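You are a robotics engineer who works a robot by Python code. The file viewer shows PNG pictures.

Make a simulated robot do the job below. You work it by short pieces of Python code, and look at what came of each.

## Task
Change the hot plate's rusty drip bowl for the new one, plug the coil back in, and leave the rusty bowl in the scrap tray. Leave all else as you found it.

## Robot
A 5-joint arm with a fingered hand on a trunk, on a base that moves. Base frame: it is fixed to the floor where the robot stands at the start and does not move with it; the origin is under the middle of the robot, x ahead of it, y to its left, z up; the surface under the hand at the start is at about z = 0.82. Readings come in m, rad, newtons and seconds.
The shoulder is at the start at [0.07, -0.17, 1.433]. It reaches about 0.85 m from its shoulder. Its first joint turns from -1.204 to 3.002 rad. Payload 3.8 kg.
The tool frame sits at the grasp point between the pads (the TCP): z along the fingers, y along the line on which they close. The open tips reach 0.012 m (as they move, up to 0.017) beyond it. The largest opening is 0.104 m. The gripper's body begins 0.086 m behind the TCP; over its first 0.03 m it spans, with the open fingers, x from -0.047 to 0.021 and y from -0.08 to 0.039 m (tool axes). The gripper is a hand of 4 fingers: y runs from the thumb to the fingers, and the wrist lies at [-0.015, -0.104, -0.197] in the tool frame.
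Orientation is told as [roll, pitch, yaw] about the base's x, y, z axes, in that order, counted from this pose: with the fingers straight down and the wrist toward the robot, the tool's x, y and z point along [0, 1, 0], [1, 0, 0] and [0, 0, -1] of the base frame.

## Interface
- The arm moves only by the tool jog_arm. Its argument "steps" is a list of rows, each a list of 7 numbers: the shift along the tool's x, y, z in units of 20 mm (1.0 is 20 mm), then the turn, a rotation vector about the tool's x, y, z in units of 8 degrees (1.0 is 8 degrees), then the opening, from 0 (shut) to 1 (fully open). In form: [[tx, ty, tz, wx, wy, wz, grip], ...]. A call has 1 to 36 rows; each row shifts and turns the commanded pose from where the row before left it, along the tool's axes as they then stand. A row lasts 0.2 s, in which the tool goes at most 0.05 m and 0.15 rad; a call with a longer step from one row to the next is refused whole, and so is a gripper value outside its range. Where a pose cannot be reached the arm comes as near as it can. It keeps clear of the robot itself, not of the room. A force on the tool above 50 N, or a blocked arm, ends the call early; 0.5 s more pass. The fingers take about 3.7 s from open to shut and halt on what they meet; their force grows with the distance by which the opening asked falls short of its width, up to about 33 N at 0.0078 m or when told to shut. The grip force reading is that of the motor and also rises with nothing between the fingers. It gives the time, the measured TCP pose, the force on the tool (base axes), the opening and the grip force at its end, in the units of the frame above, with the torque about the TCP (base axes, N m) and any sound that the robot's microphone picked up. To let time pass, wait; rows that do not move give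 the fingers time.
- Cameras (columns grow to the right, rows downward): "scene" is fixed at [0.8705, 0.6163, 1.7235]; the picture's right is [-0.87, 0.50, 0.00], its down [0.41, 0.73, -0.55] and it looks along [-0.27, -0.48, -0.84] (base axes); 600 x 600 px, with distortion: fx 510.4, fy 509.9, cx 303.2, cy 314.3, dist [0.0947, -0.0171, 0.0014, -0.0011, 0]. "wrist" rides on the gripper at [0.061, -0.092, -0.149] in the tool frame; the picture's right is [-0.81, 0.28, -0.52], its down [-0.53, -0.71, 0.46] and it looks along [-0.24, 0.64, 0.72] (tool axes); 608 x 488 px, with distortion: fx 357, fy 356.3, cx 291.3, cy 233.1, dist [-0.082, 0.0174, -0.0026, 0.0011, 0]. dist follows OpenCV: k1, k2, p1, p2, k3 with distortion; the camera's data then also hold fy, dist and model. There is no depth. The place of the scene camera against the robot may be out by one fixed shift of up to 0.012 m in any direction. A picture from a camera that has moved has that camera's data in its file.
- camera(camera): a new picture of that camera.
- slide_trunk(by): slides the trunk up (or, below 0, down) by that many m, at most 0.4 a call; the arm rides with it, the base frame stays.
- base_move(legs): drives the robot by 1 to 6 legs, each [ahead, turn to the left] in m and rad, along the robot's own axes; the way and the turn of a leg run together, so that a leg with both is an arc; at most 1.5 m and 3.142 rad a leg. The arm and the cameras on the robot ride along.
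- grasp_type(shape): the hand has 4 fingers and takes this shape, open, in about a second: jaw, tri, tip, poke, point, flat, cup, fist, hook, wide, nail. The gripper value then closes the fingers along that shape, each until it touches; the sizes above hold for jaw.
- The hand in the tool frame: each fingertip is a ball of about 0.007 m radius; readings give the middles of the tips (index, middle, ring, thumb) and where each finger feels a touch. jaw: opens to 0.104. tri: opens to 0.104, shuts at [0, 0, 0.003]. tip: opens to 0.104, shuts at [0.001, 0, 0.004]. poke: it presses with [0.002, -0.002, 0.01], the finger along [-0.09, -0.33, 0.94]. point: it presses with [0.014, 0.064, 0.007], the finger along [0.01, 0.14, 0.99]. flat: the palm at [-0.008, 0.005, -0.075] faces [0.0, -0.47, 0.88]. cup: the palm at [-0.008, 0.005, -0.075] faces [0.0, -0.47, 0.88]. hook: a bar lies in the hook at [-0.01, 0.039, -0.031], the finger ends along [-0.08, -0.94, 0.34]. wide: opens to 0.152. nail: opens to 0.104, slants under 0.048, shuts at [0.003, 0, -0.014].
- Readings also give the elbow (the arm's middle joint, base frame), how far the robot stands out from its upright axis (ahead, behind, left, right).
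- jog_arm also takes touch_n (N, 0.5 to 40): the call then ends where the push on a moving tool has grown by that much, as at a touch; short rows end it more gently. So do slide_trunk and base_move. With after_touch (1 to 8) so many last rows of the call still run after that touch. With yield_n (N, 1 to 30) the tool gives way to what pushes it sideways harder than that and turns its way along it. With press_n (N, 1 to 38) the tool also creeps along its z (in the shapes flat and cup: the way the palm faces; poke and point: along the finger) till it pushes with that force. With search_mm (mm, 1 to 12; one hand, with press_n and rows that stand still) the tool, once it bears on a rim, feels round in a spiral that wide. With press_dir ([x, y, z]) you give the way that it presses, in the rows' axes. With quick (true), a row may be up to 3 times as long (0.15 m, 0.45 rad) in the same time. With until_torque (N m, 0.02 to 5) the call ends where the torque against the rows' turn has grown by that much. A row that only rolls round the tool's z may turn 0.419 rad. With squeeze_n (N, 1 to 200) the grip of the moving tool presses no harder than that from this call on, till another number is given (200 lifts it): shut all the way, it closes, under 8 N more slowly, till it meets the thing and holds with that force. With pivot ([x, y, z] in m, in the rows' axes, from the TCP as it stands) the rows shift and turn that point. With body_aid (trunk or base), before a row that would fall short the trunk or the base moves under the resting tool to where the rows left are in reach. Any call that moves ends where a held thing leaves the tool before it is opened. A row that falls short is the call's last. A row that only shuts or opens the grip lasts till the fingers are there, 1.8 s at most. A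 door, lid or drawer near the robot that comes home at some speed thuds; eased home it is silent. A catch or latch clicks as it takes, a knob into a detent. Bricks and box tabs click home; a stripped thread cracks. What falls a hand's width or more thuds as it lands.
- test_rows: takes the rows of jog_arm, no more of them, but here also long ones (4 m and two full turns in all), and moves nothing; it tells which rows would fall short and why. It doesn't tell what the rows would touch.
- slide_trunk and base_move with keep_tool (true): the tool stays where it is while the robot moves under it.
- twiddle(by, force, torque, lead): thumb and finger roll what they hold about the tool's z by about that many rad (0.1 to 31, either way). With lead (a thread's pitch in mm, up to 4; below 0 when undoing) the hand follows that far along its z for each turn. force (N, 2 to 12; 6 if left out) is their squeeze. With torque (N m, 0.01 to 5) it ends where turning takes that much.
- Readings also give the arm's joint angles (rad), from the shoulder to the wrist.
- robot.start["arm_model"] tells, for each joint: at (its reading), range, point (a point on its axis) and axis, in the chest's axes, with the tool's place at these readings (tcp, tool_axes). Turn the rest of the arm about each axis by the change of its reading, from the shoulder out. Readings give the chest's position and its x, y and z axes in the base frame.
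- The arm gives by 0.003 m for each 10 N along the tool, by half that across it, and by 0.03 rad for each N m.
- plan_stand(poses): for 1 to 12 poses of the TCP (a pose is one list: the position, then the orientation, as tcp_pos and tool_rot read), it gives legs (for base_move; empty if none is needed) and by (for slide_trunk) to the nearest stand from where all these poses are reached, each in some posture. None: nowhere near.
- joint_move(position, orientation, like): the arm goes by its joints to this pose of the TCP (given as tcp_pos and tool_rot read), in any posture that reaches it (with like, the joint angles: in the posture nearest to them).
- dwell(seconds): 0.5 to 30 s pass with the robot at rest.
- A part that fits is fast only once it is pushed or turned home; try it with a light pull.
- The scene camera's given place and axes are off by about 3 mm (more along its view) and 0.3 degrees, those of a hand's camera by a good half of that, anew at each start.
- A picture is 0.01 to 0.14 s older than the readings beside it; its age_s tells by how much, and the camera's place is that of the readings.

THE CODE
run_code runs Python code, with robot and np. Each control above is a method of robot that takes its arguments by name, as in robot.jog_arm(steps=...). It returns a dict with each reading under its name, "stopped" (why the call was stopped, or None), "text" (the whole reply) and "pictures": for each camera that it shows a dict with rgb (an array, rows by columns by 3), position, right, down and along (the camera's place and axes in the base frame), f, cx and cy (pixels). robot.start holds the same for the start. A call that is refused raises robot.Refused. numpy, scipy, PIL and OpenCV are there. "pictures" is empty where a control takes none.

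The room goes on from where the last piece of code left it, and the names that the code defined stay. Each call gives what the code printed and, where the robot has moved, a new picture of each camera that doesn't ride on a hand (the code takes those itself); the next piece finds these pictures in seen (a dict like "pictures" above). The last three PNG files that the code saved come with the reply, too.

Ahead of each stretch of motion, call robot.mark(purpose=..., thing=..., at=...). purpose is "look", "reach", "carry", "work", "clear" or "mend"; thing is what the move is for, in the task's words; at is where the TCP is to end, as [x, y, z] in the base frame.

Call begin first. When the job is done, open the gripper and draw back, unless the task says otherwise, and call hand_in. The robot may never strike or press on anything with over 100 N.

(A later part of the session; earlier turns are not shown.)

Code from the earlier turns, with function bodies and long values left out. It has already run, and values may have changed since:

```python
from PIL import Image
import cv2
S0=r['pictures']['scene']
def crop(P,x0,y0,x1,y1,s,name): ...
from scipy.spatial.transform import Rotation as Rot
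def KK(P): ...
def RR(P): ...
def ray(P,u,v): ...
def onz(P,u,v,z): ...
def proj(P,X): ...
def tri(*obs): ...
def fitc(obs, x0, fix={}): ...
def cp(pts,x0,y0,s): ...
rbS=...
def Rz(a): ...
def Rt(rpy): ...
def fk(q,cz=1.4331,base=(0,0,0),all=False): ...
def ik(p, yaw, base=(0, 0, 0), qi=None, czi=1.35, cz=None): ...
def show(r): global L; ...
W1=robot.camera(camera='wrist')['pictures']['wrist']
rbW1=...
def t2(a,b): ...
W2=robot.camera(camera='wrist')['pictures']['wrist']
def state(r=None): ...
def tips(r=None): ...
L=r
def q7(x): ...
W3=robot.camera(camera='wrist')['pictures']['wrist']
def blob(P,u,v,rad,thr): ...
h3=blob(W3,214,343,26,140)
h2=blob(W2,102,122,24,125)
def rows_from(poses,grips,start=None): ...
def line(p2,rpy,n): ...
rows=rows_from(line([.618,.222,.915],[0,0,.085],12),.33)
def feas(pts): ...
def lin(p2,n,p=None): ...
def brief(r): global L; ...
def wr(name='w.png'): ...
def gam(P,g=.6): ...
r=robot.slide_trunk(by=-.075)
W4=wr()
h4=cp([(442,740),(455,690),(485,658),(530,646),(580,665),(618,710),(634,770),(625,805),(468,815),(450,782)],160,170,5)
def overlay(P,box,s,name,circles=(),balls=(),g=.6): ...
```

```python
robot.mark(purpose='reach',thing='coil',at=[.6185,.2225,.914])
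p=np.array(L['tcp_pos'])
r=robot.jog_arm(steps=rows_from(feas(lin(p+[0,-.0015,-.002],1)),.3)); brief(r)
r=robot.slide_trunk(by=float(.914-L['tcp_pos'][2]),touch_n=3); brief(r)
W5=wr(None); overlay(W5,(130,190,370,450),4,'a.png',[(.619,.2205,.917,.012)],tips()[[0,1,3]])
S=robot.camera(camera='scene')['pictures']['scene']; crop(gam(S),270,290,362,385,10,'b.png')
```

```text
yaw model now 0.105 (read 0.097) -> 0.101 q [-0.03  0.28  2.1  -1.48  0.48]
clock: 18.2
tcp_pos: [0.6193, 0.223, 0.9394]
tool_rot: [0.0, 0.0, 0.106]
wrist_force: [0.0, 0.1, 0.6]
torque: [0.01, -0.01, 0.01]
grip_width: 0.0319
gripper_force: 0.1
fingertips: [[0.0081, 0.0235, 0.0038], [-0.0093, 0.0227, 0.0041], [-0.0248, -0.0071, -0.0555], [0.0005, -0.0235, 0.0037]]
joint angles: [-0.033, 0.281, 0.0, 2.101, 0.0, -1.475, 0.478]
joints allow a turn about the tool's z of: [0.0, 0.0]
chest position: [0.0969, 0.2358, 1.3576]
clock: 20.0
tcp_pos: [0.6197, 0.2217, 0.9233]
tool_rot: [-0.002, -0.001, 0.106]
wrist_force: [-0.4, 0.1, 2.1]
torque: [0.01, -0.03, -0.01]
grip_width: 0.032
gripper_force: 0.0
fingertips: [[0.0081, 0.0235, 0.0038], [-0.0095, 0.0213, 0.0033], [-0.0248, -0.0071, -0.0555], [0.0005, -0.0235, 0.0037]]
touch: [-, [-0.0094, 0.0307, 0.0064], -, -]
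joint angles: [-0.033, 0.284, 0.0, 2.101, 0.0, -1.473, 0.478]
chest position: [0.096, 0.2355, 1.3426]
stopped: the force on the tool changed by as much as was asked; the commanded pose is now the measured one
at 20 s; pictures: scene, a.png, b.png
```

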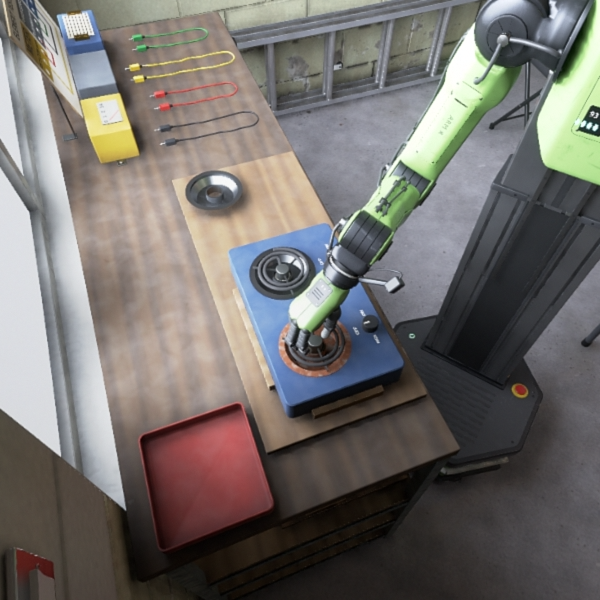

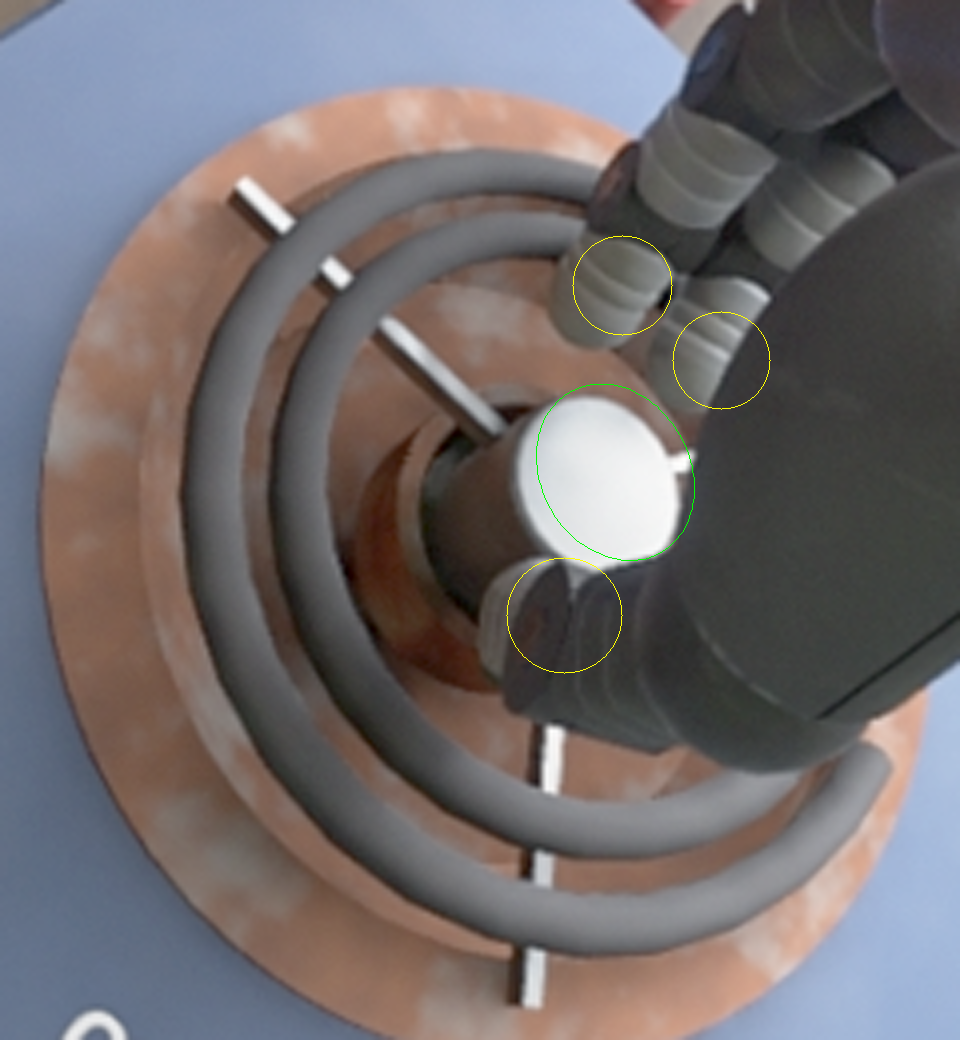

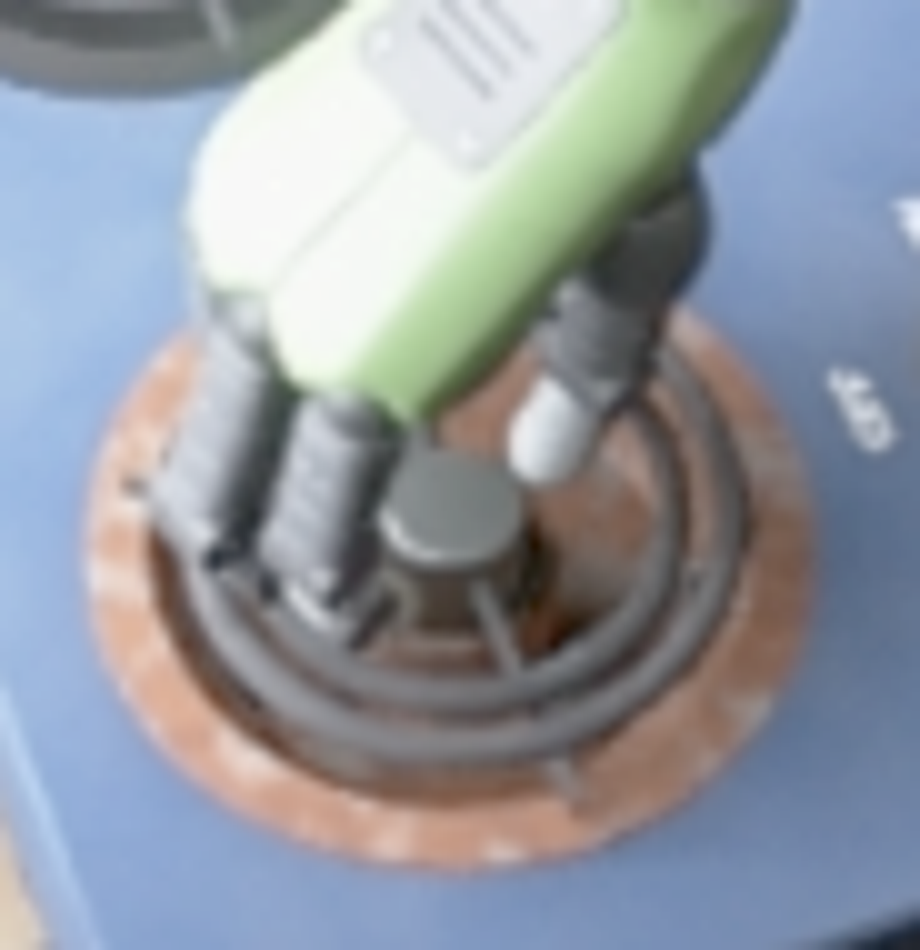

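```python
def topview(P,c,z,half=.08,n=960,name='a.png',rings=(.012,.02,.03,.04,.05,.06,.07),g=.6):
    u=(np.arange(n)-n/2+.5)*2*half/n
    X=c[0]-u[:,None]+0*u[None,:]; Y=c[1]-u[None,:]+0*u[:,None]
    m=proj(P,np.c_[X.ravel(),Y.ravel(),np.full(n*n,z)]).reshape(n,n,2).astype(np.float32)
    im=cv2.remap(gam(P,g)['rgb'],m[...,0],m[...,1],cv2.INTER_CUBIC).copy()
    for r_ in rings: cv2.circle(im,(n//2,n//2),int(r_*n/2/half),(0,255,0),1)
    cv2.line(im,(n//2,0),(n//2,n),(0,255,0),1); cv2.line(im,(0,n//2),(n,n//2),(0,255,0),1)
    Image.fromarray(im).save(name)
c=fitc([(W3,h3)],[.6,.2,.92,.012],{'z':.917})[0]; print(c)
topview(W3,c,.913)
rbW3=cp([(48,590),(75,420),(160,250),(300,125),(450,65),(580,54),(740,90),(900,195),(1010,330),(1070,480),(70,750),(160,930),(300,1060),(450,1130),(600,1148),(700,1130)],105,255,6)
rbW4=cp([(28,470),(60,300),(150,165),(280,80),(400,62),(530,88),(55,630),(150,810),(300,935),(490,984),(680,930),(820,770),(860,650)],130,210,4)
rbW5=cp([(40,500),(70,330),(160,190),(290,105),(420,86),(560,112),(70,680),(170,860),(320,995),(880,880),(922,730)],130,190,4)
for P,pts in [(W1,rbW1),(W3,rbW3),(W4,rbW4),(W5,rbW5),(S0,rbS)]: print(fitc([(P,pts)],[.6,.2,.9,.06],{'z':.904}))
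print(fitc([(W1,rbW1),(W3,rbW3),(W4,rbW4),(W5,rbW5)],[.6,.2,.9,.06]))
```

```text
[0.6198 0.2206 0.917  0.012 ]
(array([0.6171, 0.2198, 0.904 , 0.0678]), np.float64(0.6681379173885991))
(array([0.6196, 0.2207, 0.904 , 0.0677]), np.float64(0.3554842583461633))
(array([0.6165, 0.2215, 0.904 , 0.0669]), np.float64(0.8390933504382523))
(array([0.6167, 0.2217, 0.904 , 0.0671]), np.float64(1.5433061932916394))
(array([0.6174, 0.2155, 0.904 , 0.0679]), np.float64(0.29602429928914237))
(array([0.6188, 0.2207, 0.9014, 0.0682]), np.float64(1.4181532646523376))
at 20 s; pictures: a.png
```

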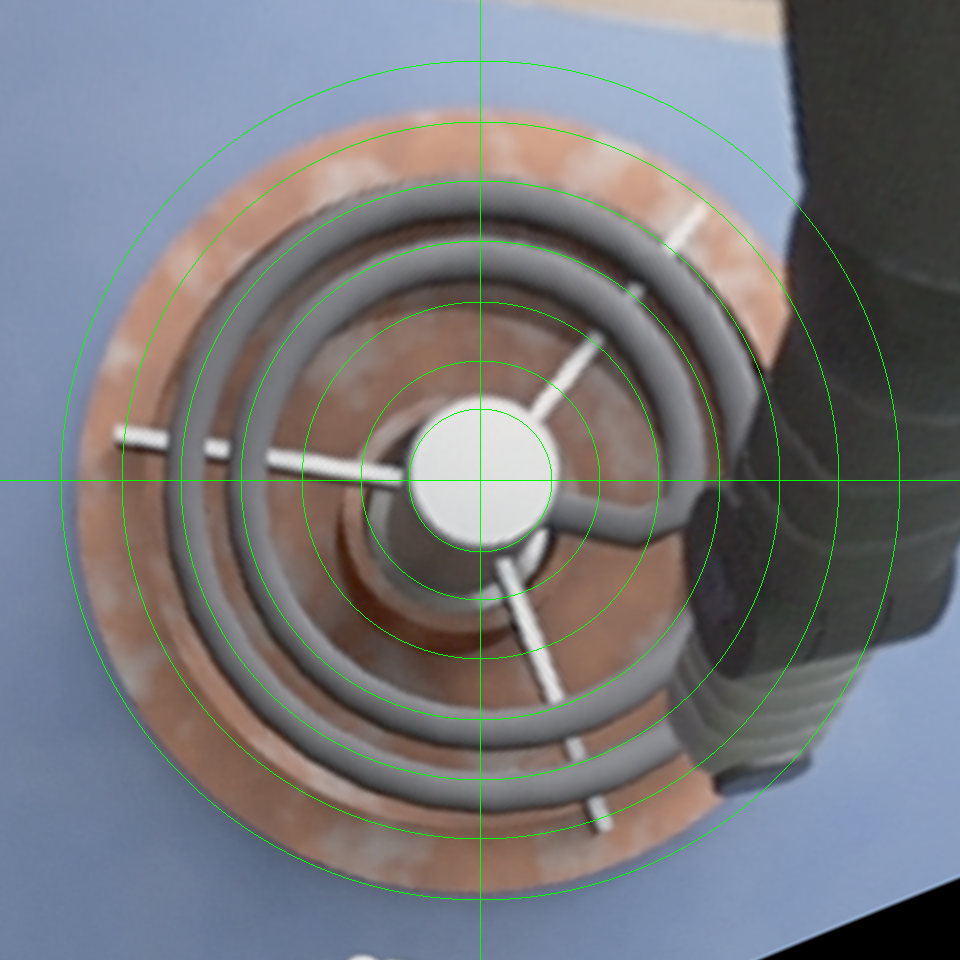

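```python
robot.mark(purpose='mend',thing='coil',at=[.6135,.224,.95])
r=robot.slide_trunk(by=.025); L=r
r=robot.grasp_type(shape='wide'); brief(r)
robot.mark(purpose='reach',thing='coil',at=[.6135,.224,.914])
r=robot.jog_arm(steps=rows_from(feas(lin([.6135,.224,L['tcp_pos'][2]],4)),np.linspace(.92,.77,4))); brief(r)
W6=wr(None); overlay(W6,(110,170,390,488),3,'a.png',[(.6168,.2212,.917,.012)],tips())
S=robot.camera(camera='scene')['pictures']['scene']; crop(gam(S),260,280,372,385,9,'b.png')
```

```text
clock: 21.9
tcp_pos: [0.619, 0.2221, 0.9479]
tool_rot: [0.0, -0.001, 0.106]
wrist_force: [0.0, 0.3, -0.1]
torque: [-0.04, 0.0, 0.0]
grip_width: 0.1504
gripper_force: 0.1
fingertips: [[0.0067, 0.0817, -0.0141], [-0.0113, 0.0822, -0.0134], [-0.0281, 0.0774, -0.0133], [-0.0005, -0.0826, -0.0134]]
joint angles: [-0.031, 0.283, 0.0, 2.101, 0.0, -1.477, 0.478]
chest position: [0.0965, 0.2359, 1.3669]
yaw model now 0.099 (read 0.106) -> 0.114 q [-0.04  0.28  2.12 -1.48  0.47]
clock: 23.2
tcp_pos: [0.6145, 0.2234, 0.9471]
tool_rot: [0.001, -0.002, 0.114]
wrist_force: [-0.5, 0.2, 0.2]
torque: [0.04, 0.01, -0.02]
grip_width: 0.1206
gripper_force: 8.2
fingertips: [[0.0058, 0.0669, -0.0017], [-0.0107, 0.0662, -0.0009], [-0.0265, 0.0658, -0.0034], [0.0002, -0.0683, -0.0032]]
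joint angles: [-0.042, 0.278, 0.0, 2.114, 0.0, -1.477, 0.471]
joints allow a turn about the tool's z of: [0.0, 0.0]
chest position: [0.0965, 0.2359, 1.3669]
at 23 s; pictures: scene, a.png, b.png
```

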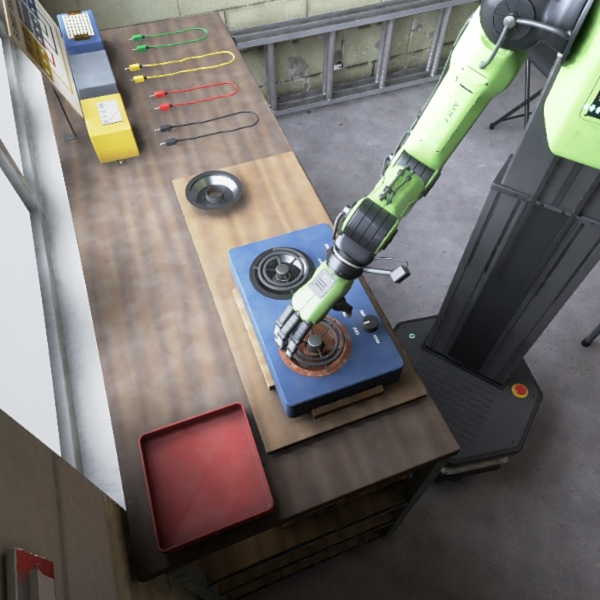

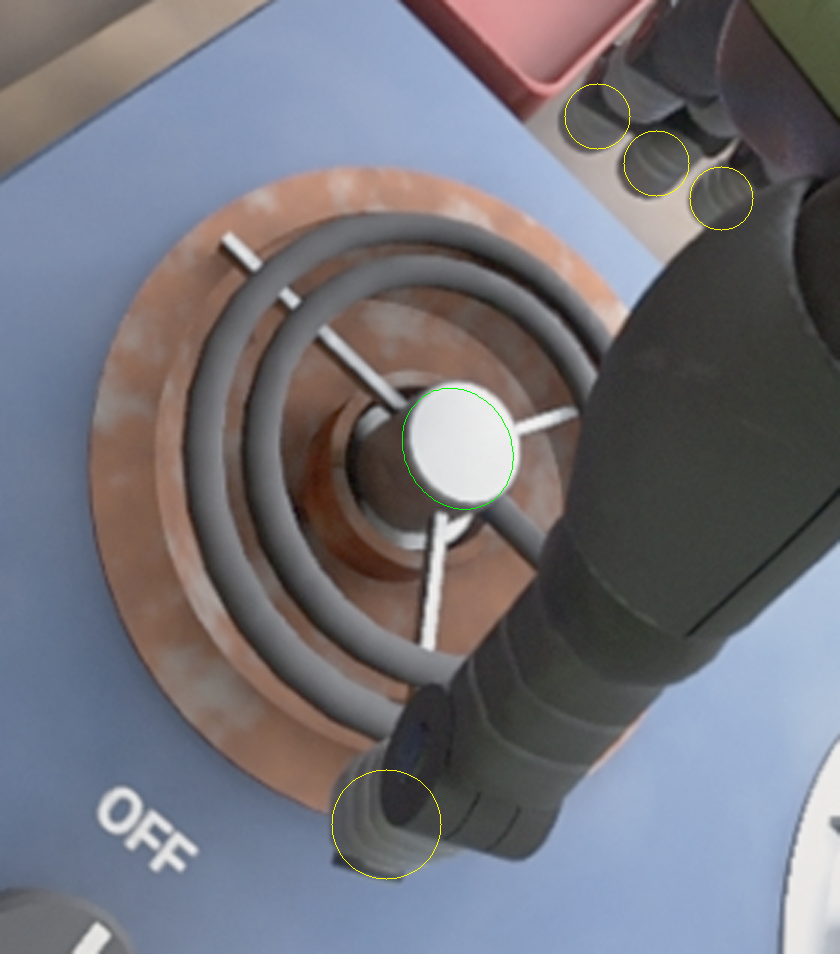

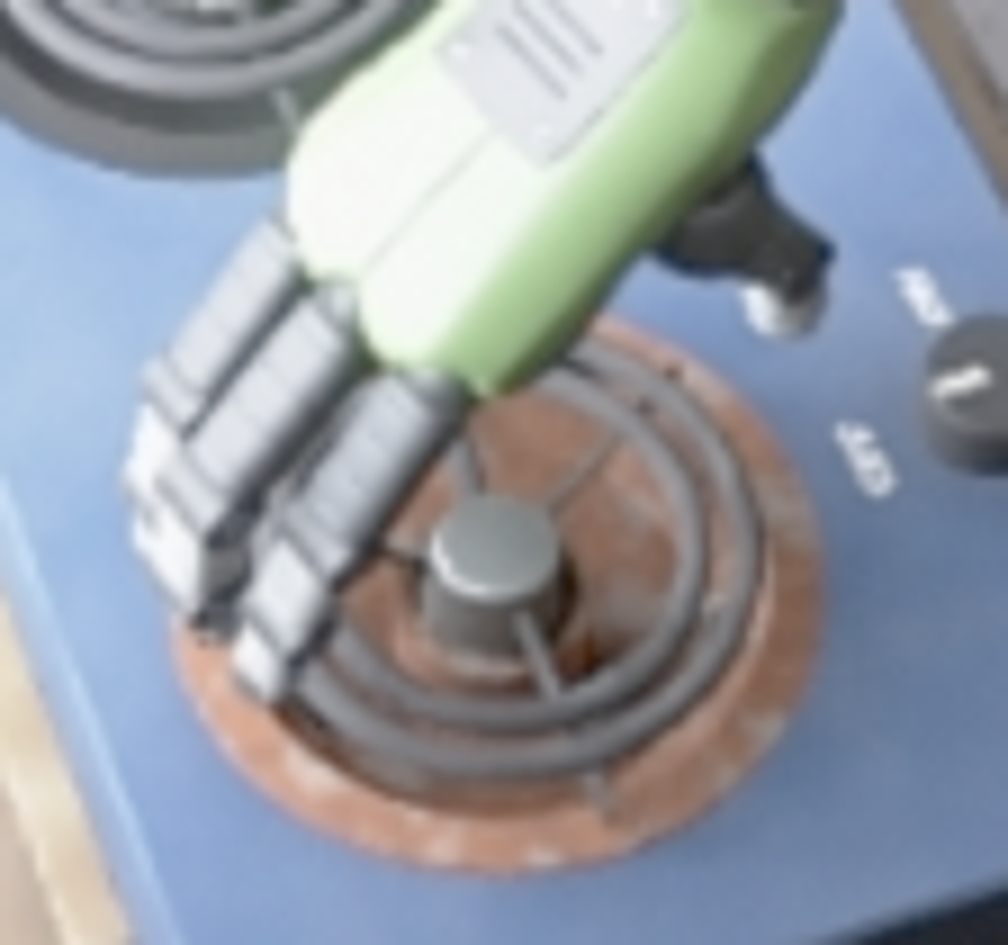

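```python
r=robot.slide_trunk(by=float(.9085-L['tcp_pos'][2]),touch_n=2.5); brief(r); print(tips())
W7=wr(None); overlay(W7,(110,170,390,488),3,'a.png',[(.6168,.2212,.917,.012)],tips())
S=robot.camera(camera='scene')['pictures']['scene']; crop(gam(S),260,280,372,385,9,'b.png')
```

```text
clock: 26.1
tcp_pos: [0.6142, 0.2222, 0.913]
tool_rot: [0.0, -0.004, 0.112]
wrist_force: [0.0, 0.6, 1.2]
torque: [-0.02, -0.08, -0.01]
grip_width: 0.1184
gripper_force: 0.0
fingertips: [[0.0065, 0.0653, -0.0007], [-0.0107, 0.0662, -0.0009], [-0.0265, 0.0658, -0.0034], [0.0, -0.0661, -0.0015]]
touch: [-, [-0.0079, 0.069, 0.0082], -, -]
joint angles: [-0.042, 0.281, 0.0, 2.124, 0.0, -1.485, 0.473]
chest position: [0.0966, 0.2373, 1.3307]
stopped: the force on the tool changed by as much as was asked; the commanded pose is now the measured one
[[0.6784 0.236  0.914 ]
 [0.6812 0.219  0.9142]
 [0.6825 0.2032 0.9167]
 [0.5485 0.2148 0.9142]]
at 26 s; pictures: scene, a.png, b.png
```

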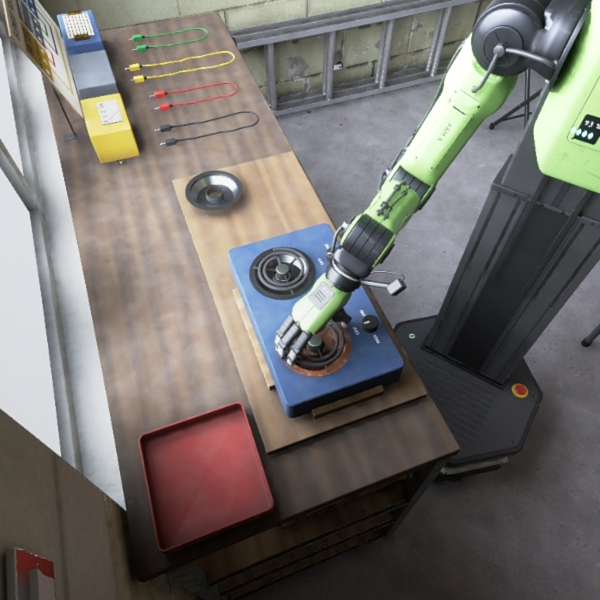

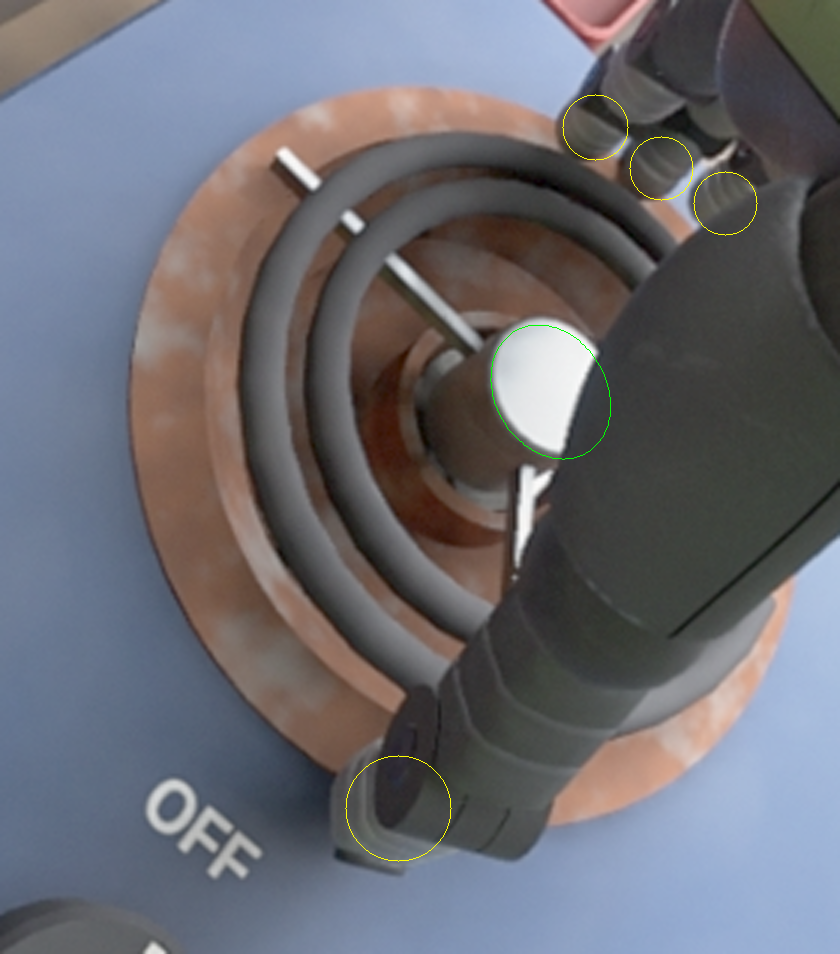

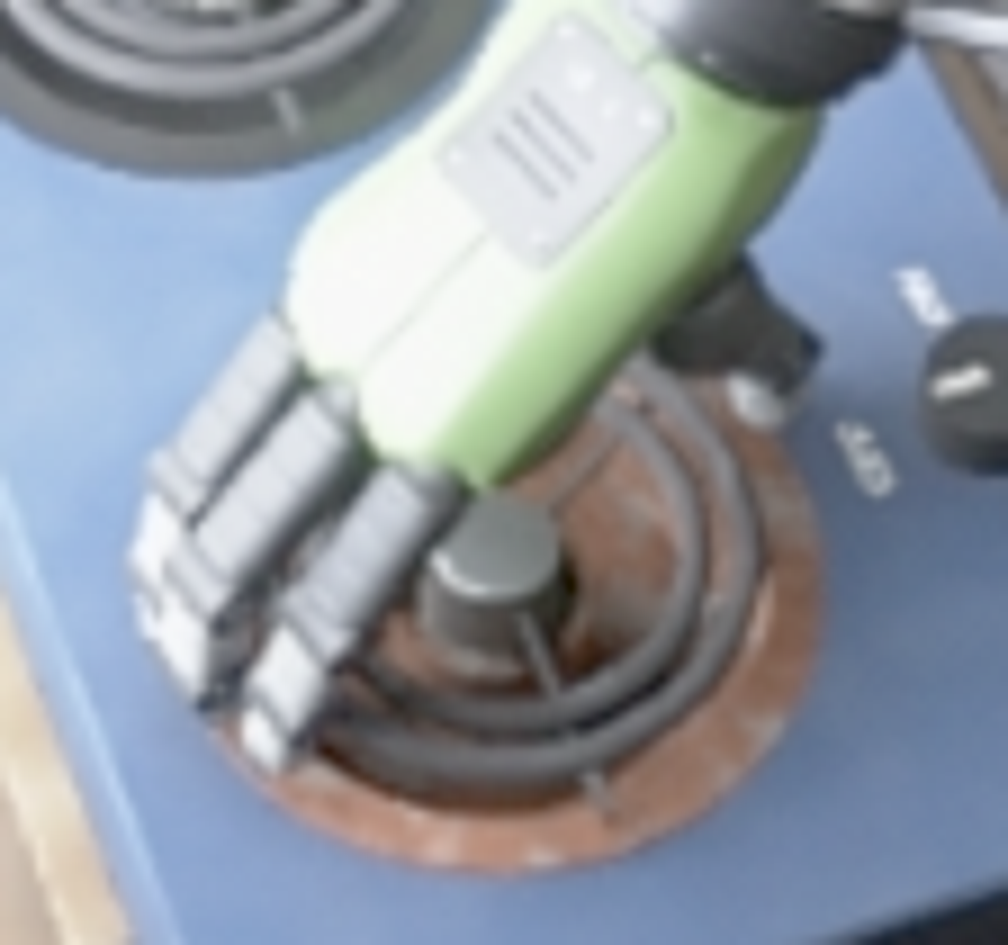

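```python
robot.mark(purpose='reach',thing='coil',at=[.614,.223,.914])
r=robot.jog_arm(steps=[[0,0,-.05,0,0,0,.70],[0,0,0,0,0,0,.55]]); brief(r); print(tips())
W8=wr(None); overlay(W8,(110,170,390,488),3,'a.png',[(.6168,.2212,.917,.012)],tips())
S=robot.camera(camera='scene')['pictures']['scene']; crop(gam(S),260,280,372,385,9,'b.png')
```

```text
clock: 27.6
tcp_pos: [0.6127, 0.2233, 0.9174]
tool_rot: [0.001, -0.006, 0.112]
wrist_force: [-0.1, -3.7, 8.6]
torque: [0.0, 0.17, -0.02]
grip_width: 0.1006
gripper_force: 32.2
fingertips: [[0.0064, 0.0579, 0.0033], [-0.0123, 0.0592, 0.0039], [-0.0278, 0.0541, 0.0018], [-0.0023, -0.0568, 0.0015]]
touch: [[0.0052, 0.0544, 0.002], [-0.011, 0.0553, 0.0025], [-0.0271, 0.049, 0.0014], [-0.0007, -0.0504, 0.0015]]
joint angles: [-0.035, 0.278, 0.0, 2.131, 0.0, -1.497, 0.469]
joints allow a turn about the tool's z of: [0.0, 0.0]
chest position: [0.095, 0.2354, 1.3298]
[[0.6695 0.2361 0.9145]
 [0.6729 0.2177 0.9138]
 [0.6696 0.2017 0.9159]
 [0.5565 0.2147 0.9156]]
at 28 s; pictures: scene, a.png, b.png
```

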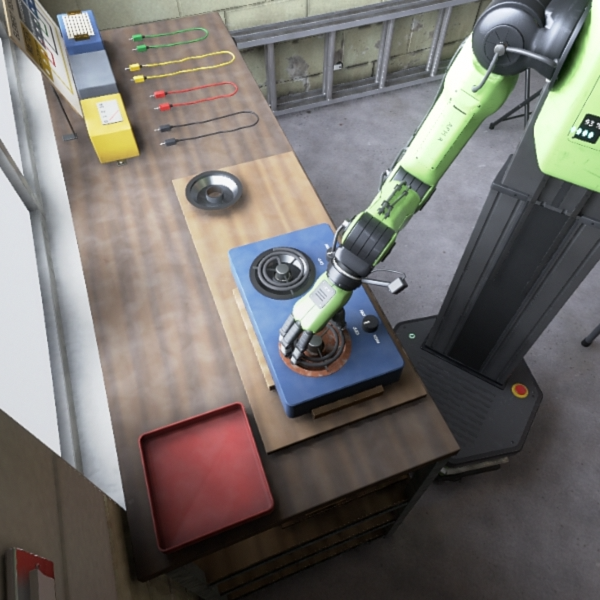

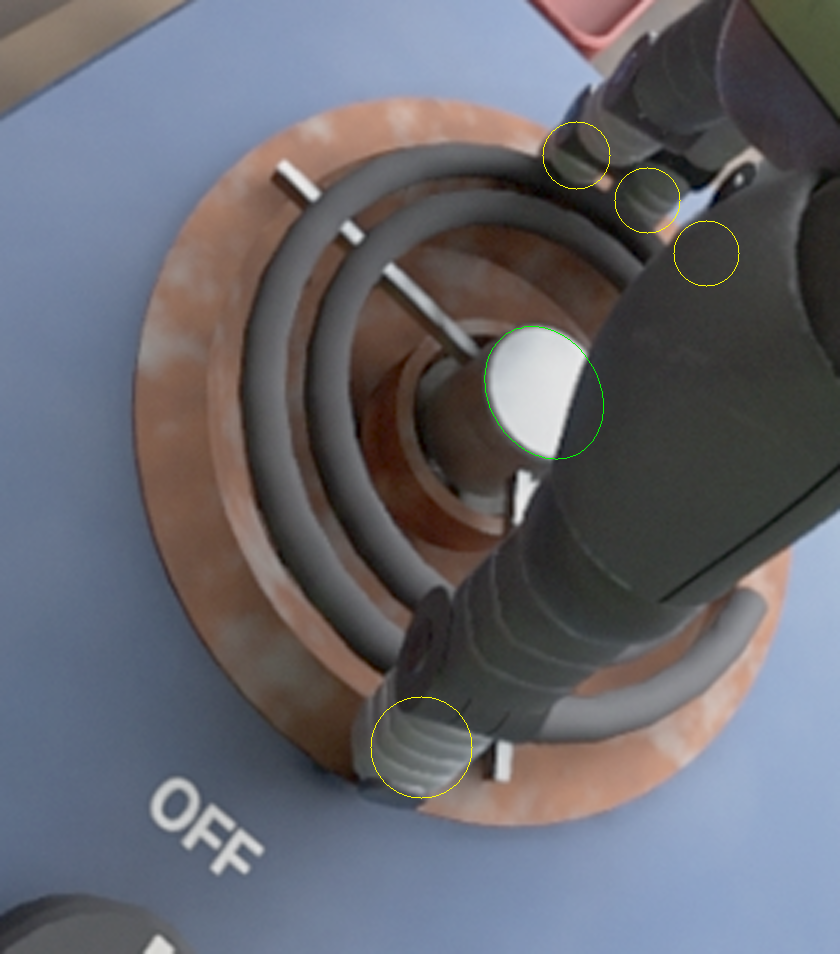

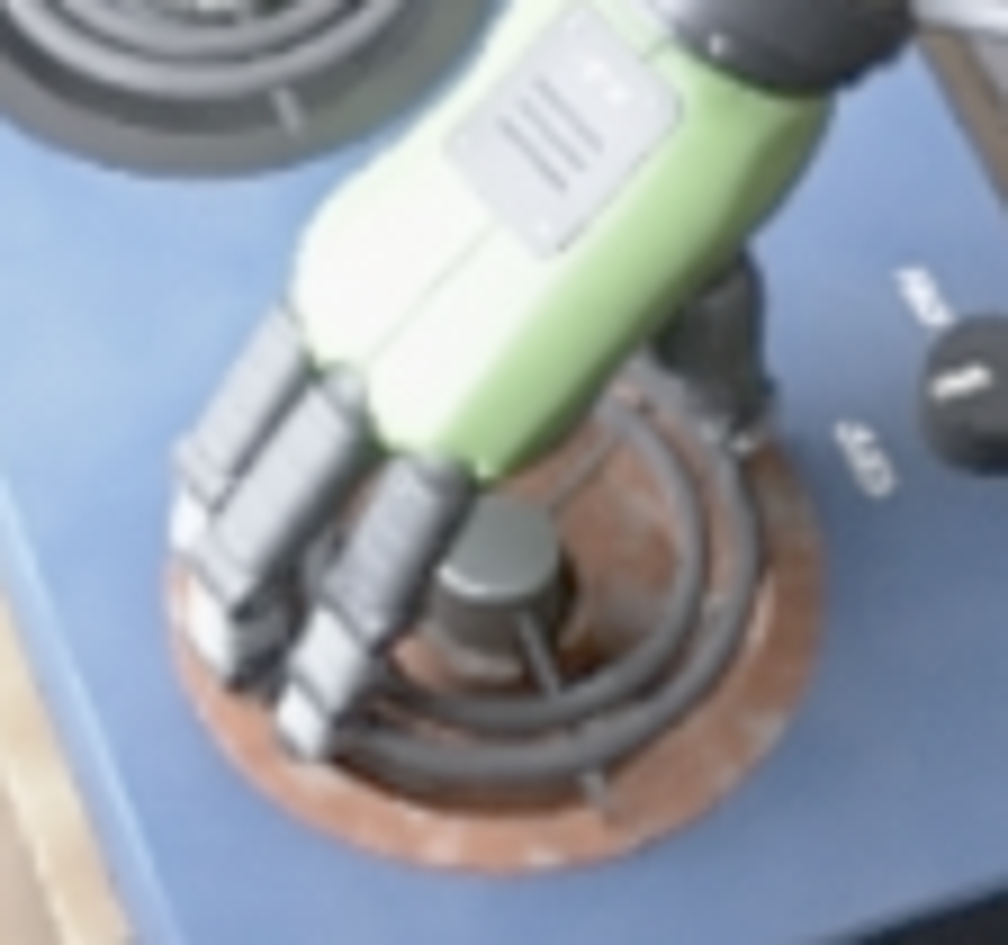

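```python
G8=L
robot.mark(purpose='work',thing='coil',at=[.613,.223,.935])
r=robot.slide_trunk(by=.02,touch_n=38); brief(r)
W9=wr(None); overlay(W9,(110,170,390,488),3,'a.png',[(.6168,.2212,.917,.012)],tips())
S=robot.camera(camera='scene')['pictures']['scene']; crop(gam(S),260,280,372,385,9,'b.png')
```

```text
clock: 29.3
tcp_pos: [0.6169, 0.227, 0.9325]
tool_rot: [0.006, -0.008, 0.115]
wrist_force: [0.5, 0.5, -0.1]
torque: [0.01, 0.0, 0.0]
grip_width: 0.0773
gripper_force: 0.1
fingertips: [[0.0052, 0.0477, 0.0024], [-0.011, 0.0465, 0.0045], [-0.0279, 0.05, -0.0005], [0.0002, -0.0534, 0.0011]]
touch: [[0.0055, 0.041, 0.0012], -, -, -]
joint angles: [-0.03, 0.272, 0.0, 2.119, 0.0, -1.484, 0.466]
chest position: [0.0967, 0.2362, 1.3463]
heard: pop
stopped: the held thing left the tool; the commanded pose is now the measured one
at 30 s; pictures: scene, a.png, b.png
```

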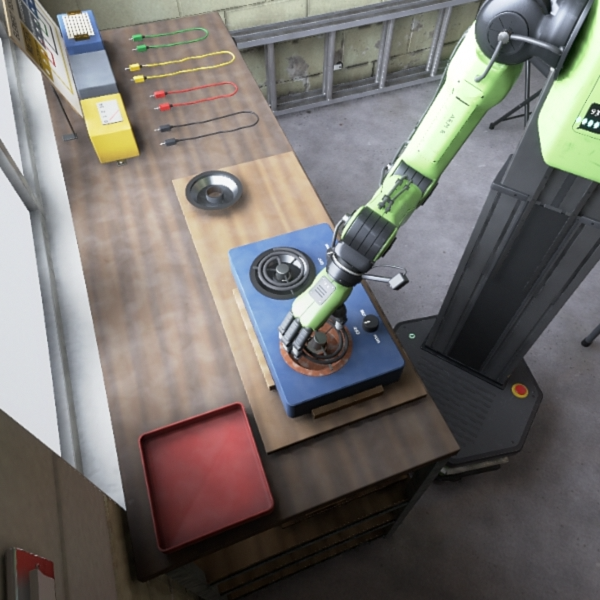

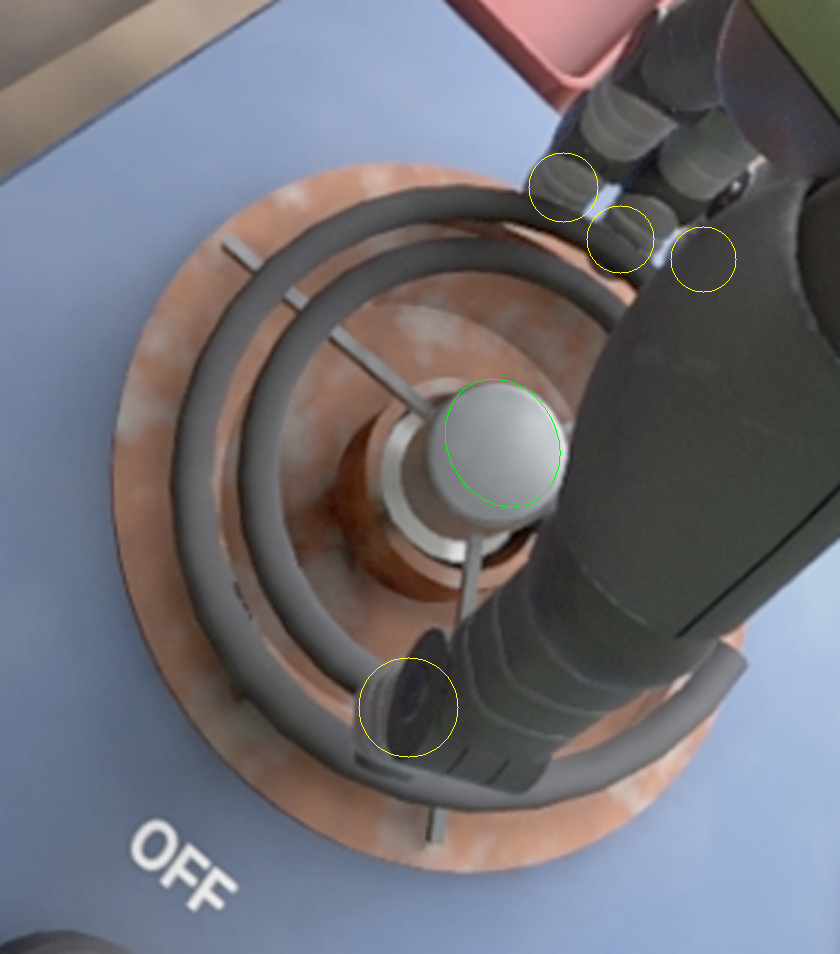

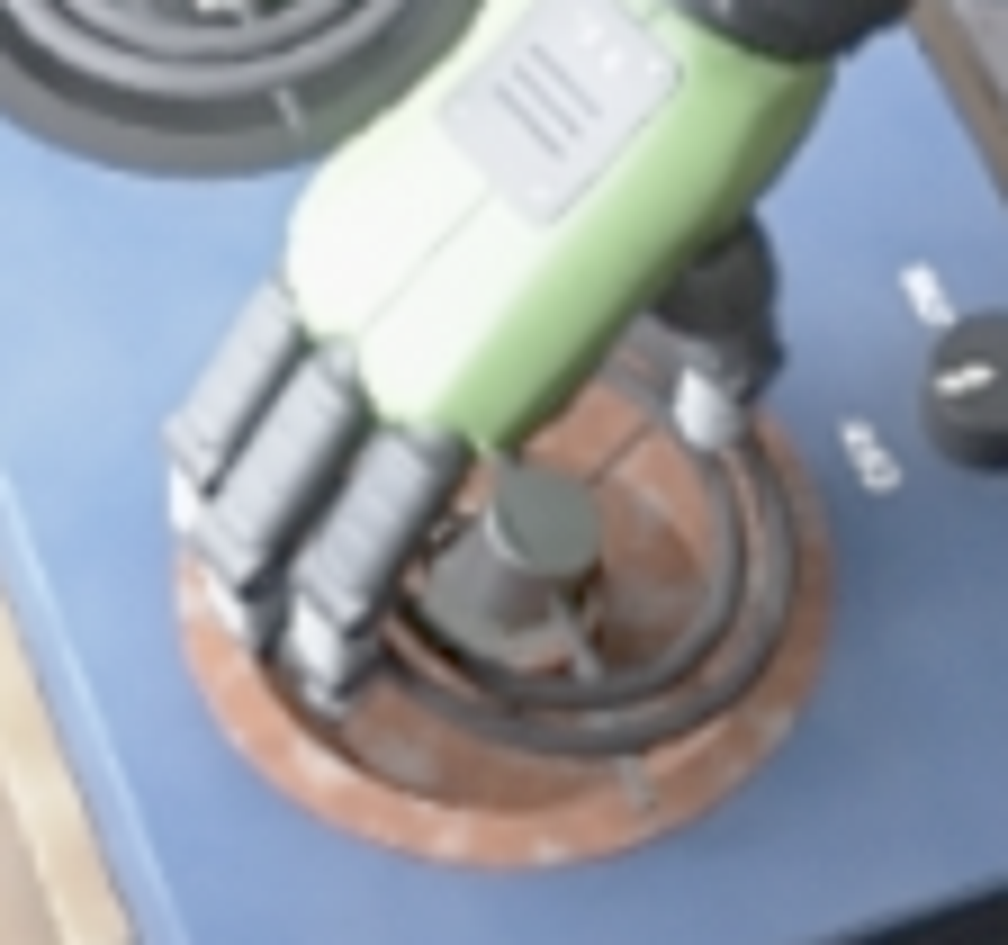

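```python
r=robot.camera(camera='wrist'); print(r['text']); W10=r['pictures']['wrist']
overlay(W10,(110,170,390,488),3,'a.png',[],[])
S=robot.camera(camera='scene')['pictures']['scene']; crop(gam(S),260,280,372,385,9,'b.png')
d=np.abs(S['rgb'].astype(int)-S0['rgb'].astype(int)).clip(0,63)*4
crop({'rgb':d.astype(np.uint8)},220,210,420,440,4,'c.png')
```

```text
taken
at 30 s; pictures: a.png, b.png, c.png
```

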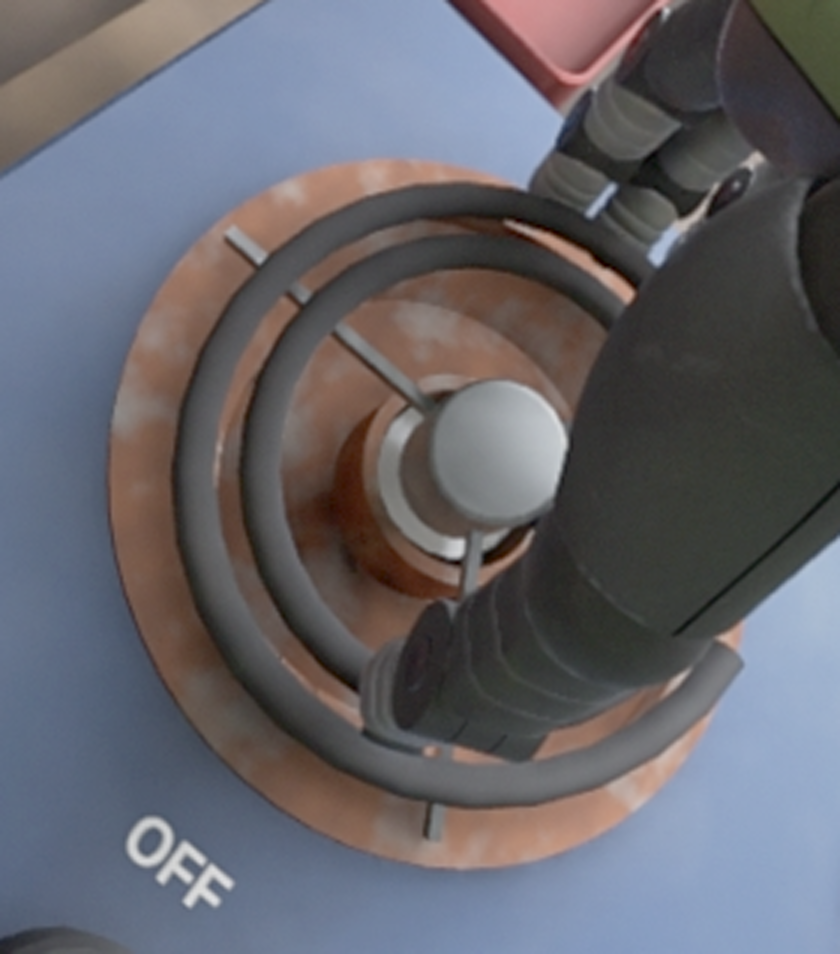

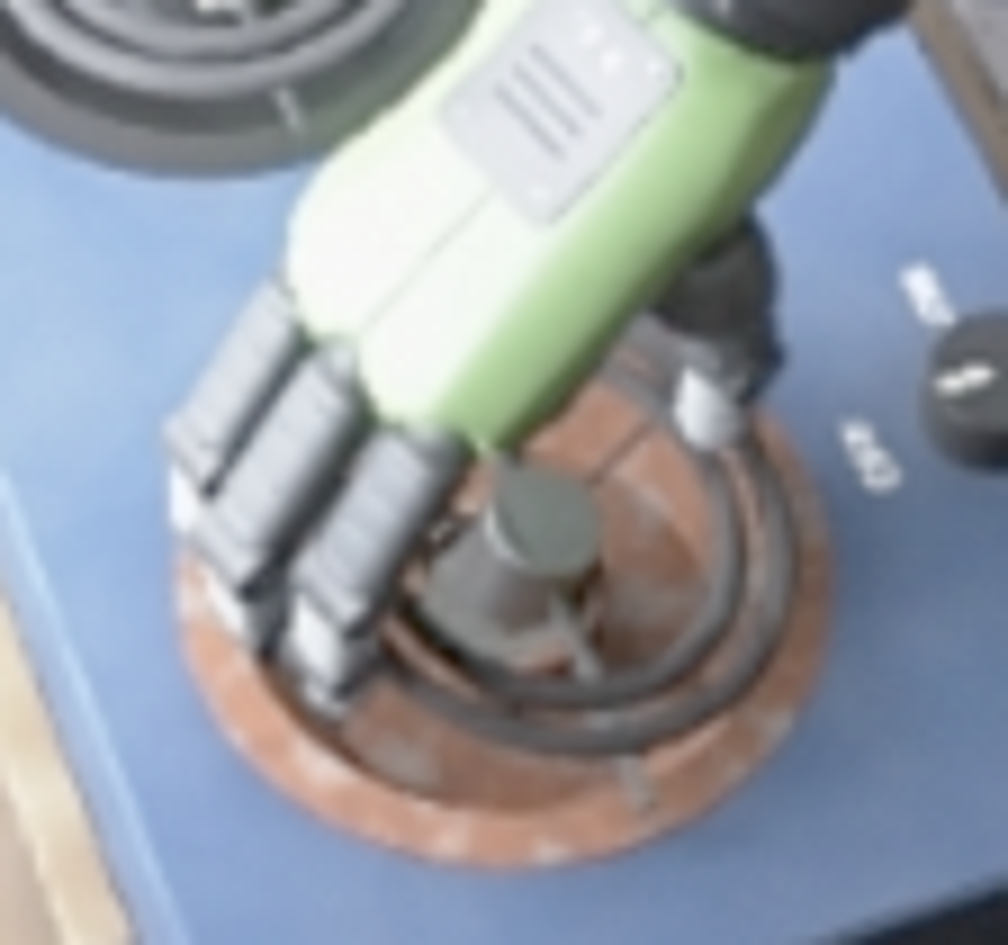

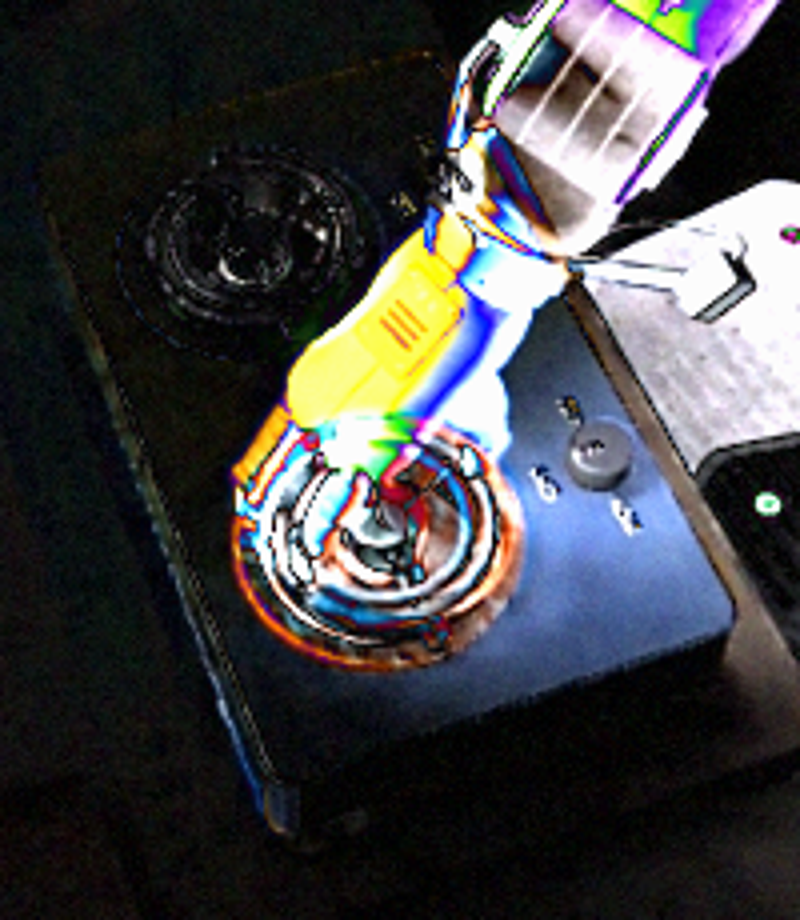

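```python
robot.mark(purpose='mend',thing='coil',at=[.617,.227,.9325])
r=robot.jog_arm(steps=[[0,0,0,0,0,0,.8]]); brief(r)
W11=wr(None); overlay(W11,(110,170,390,488),3,'a.png',[],tips())
S11=robot.camera(camera='scene')['pictures']['scene']; crop(gam(S11),260,280,372,385,9,'b.png')
```

```text
clock: 30.8
tcp_pos: [0.6151, 0.2267, 0.933]
tool_rot: [0.006, -0.008, 0.115]
wrist_force: [0.5, -0.6, -0.5]
mean force: [0.28, -0.1, 0.13]
torque: [0.01, -0.02, -0.01]
grip_width: 0.1214
gripper_force: 0.0
fingertips: [[0.0058, 0.0671, -0.0011], [-0.0108, 0.0682, 0.0], [-0.0282, 0.0677, -0.0053], [0.0, -0.0686, -0.0029]]
joint angles: [-0.033, 0.274, 0.0, 2.122, 0.0, -1.485, 0.468]
joints allow a turn about the tool's z of: [0.0, 0.0]
chest position: [0.0966, 0.2353, 1.3457]
at 31 s; pictures: scene, a.png, b.png
```

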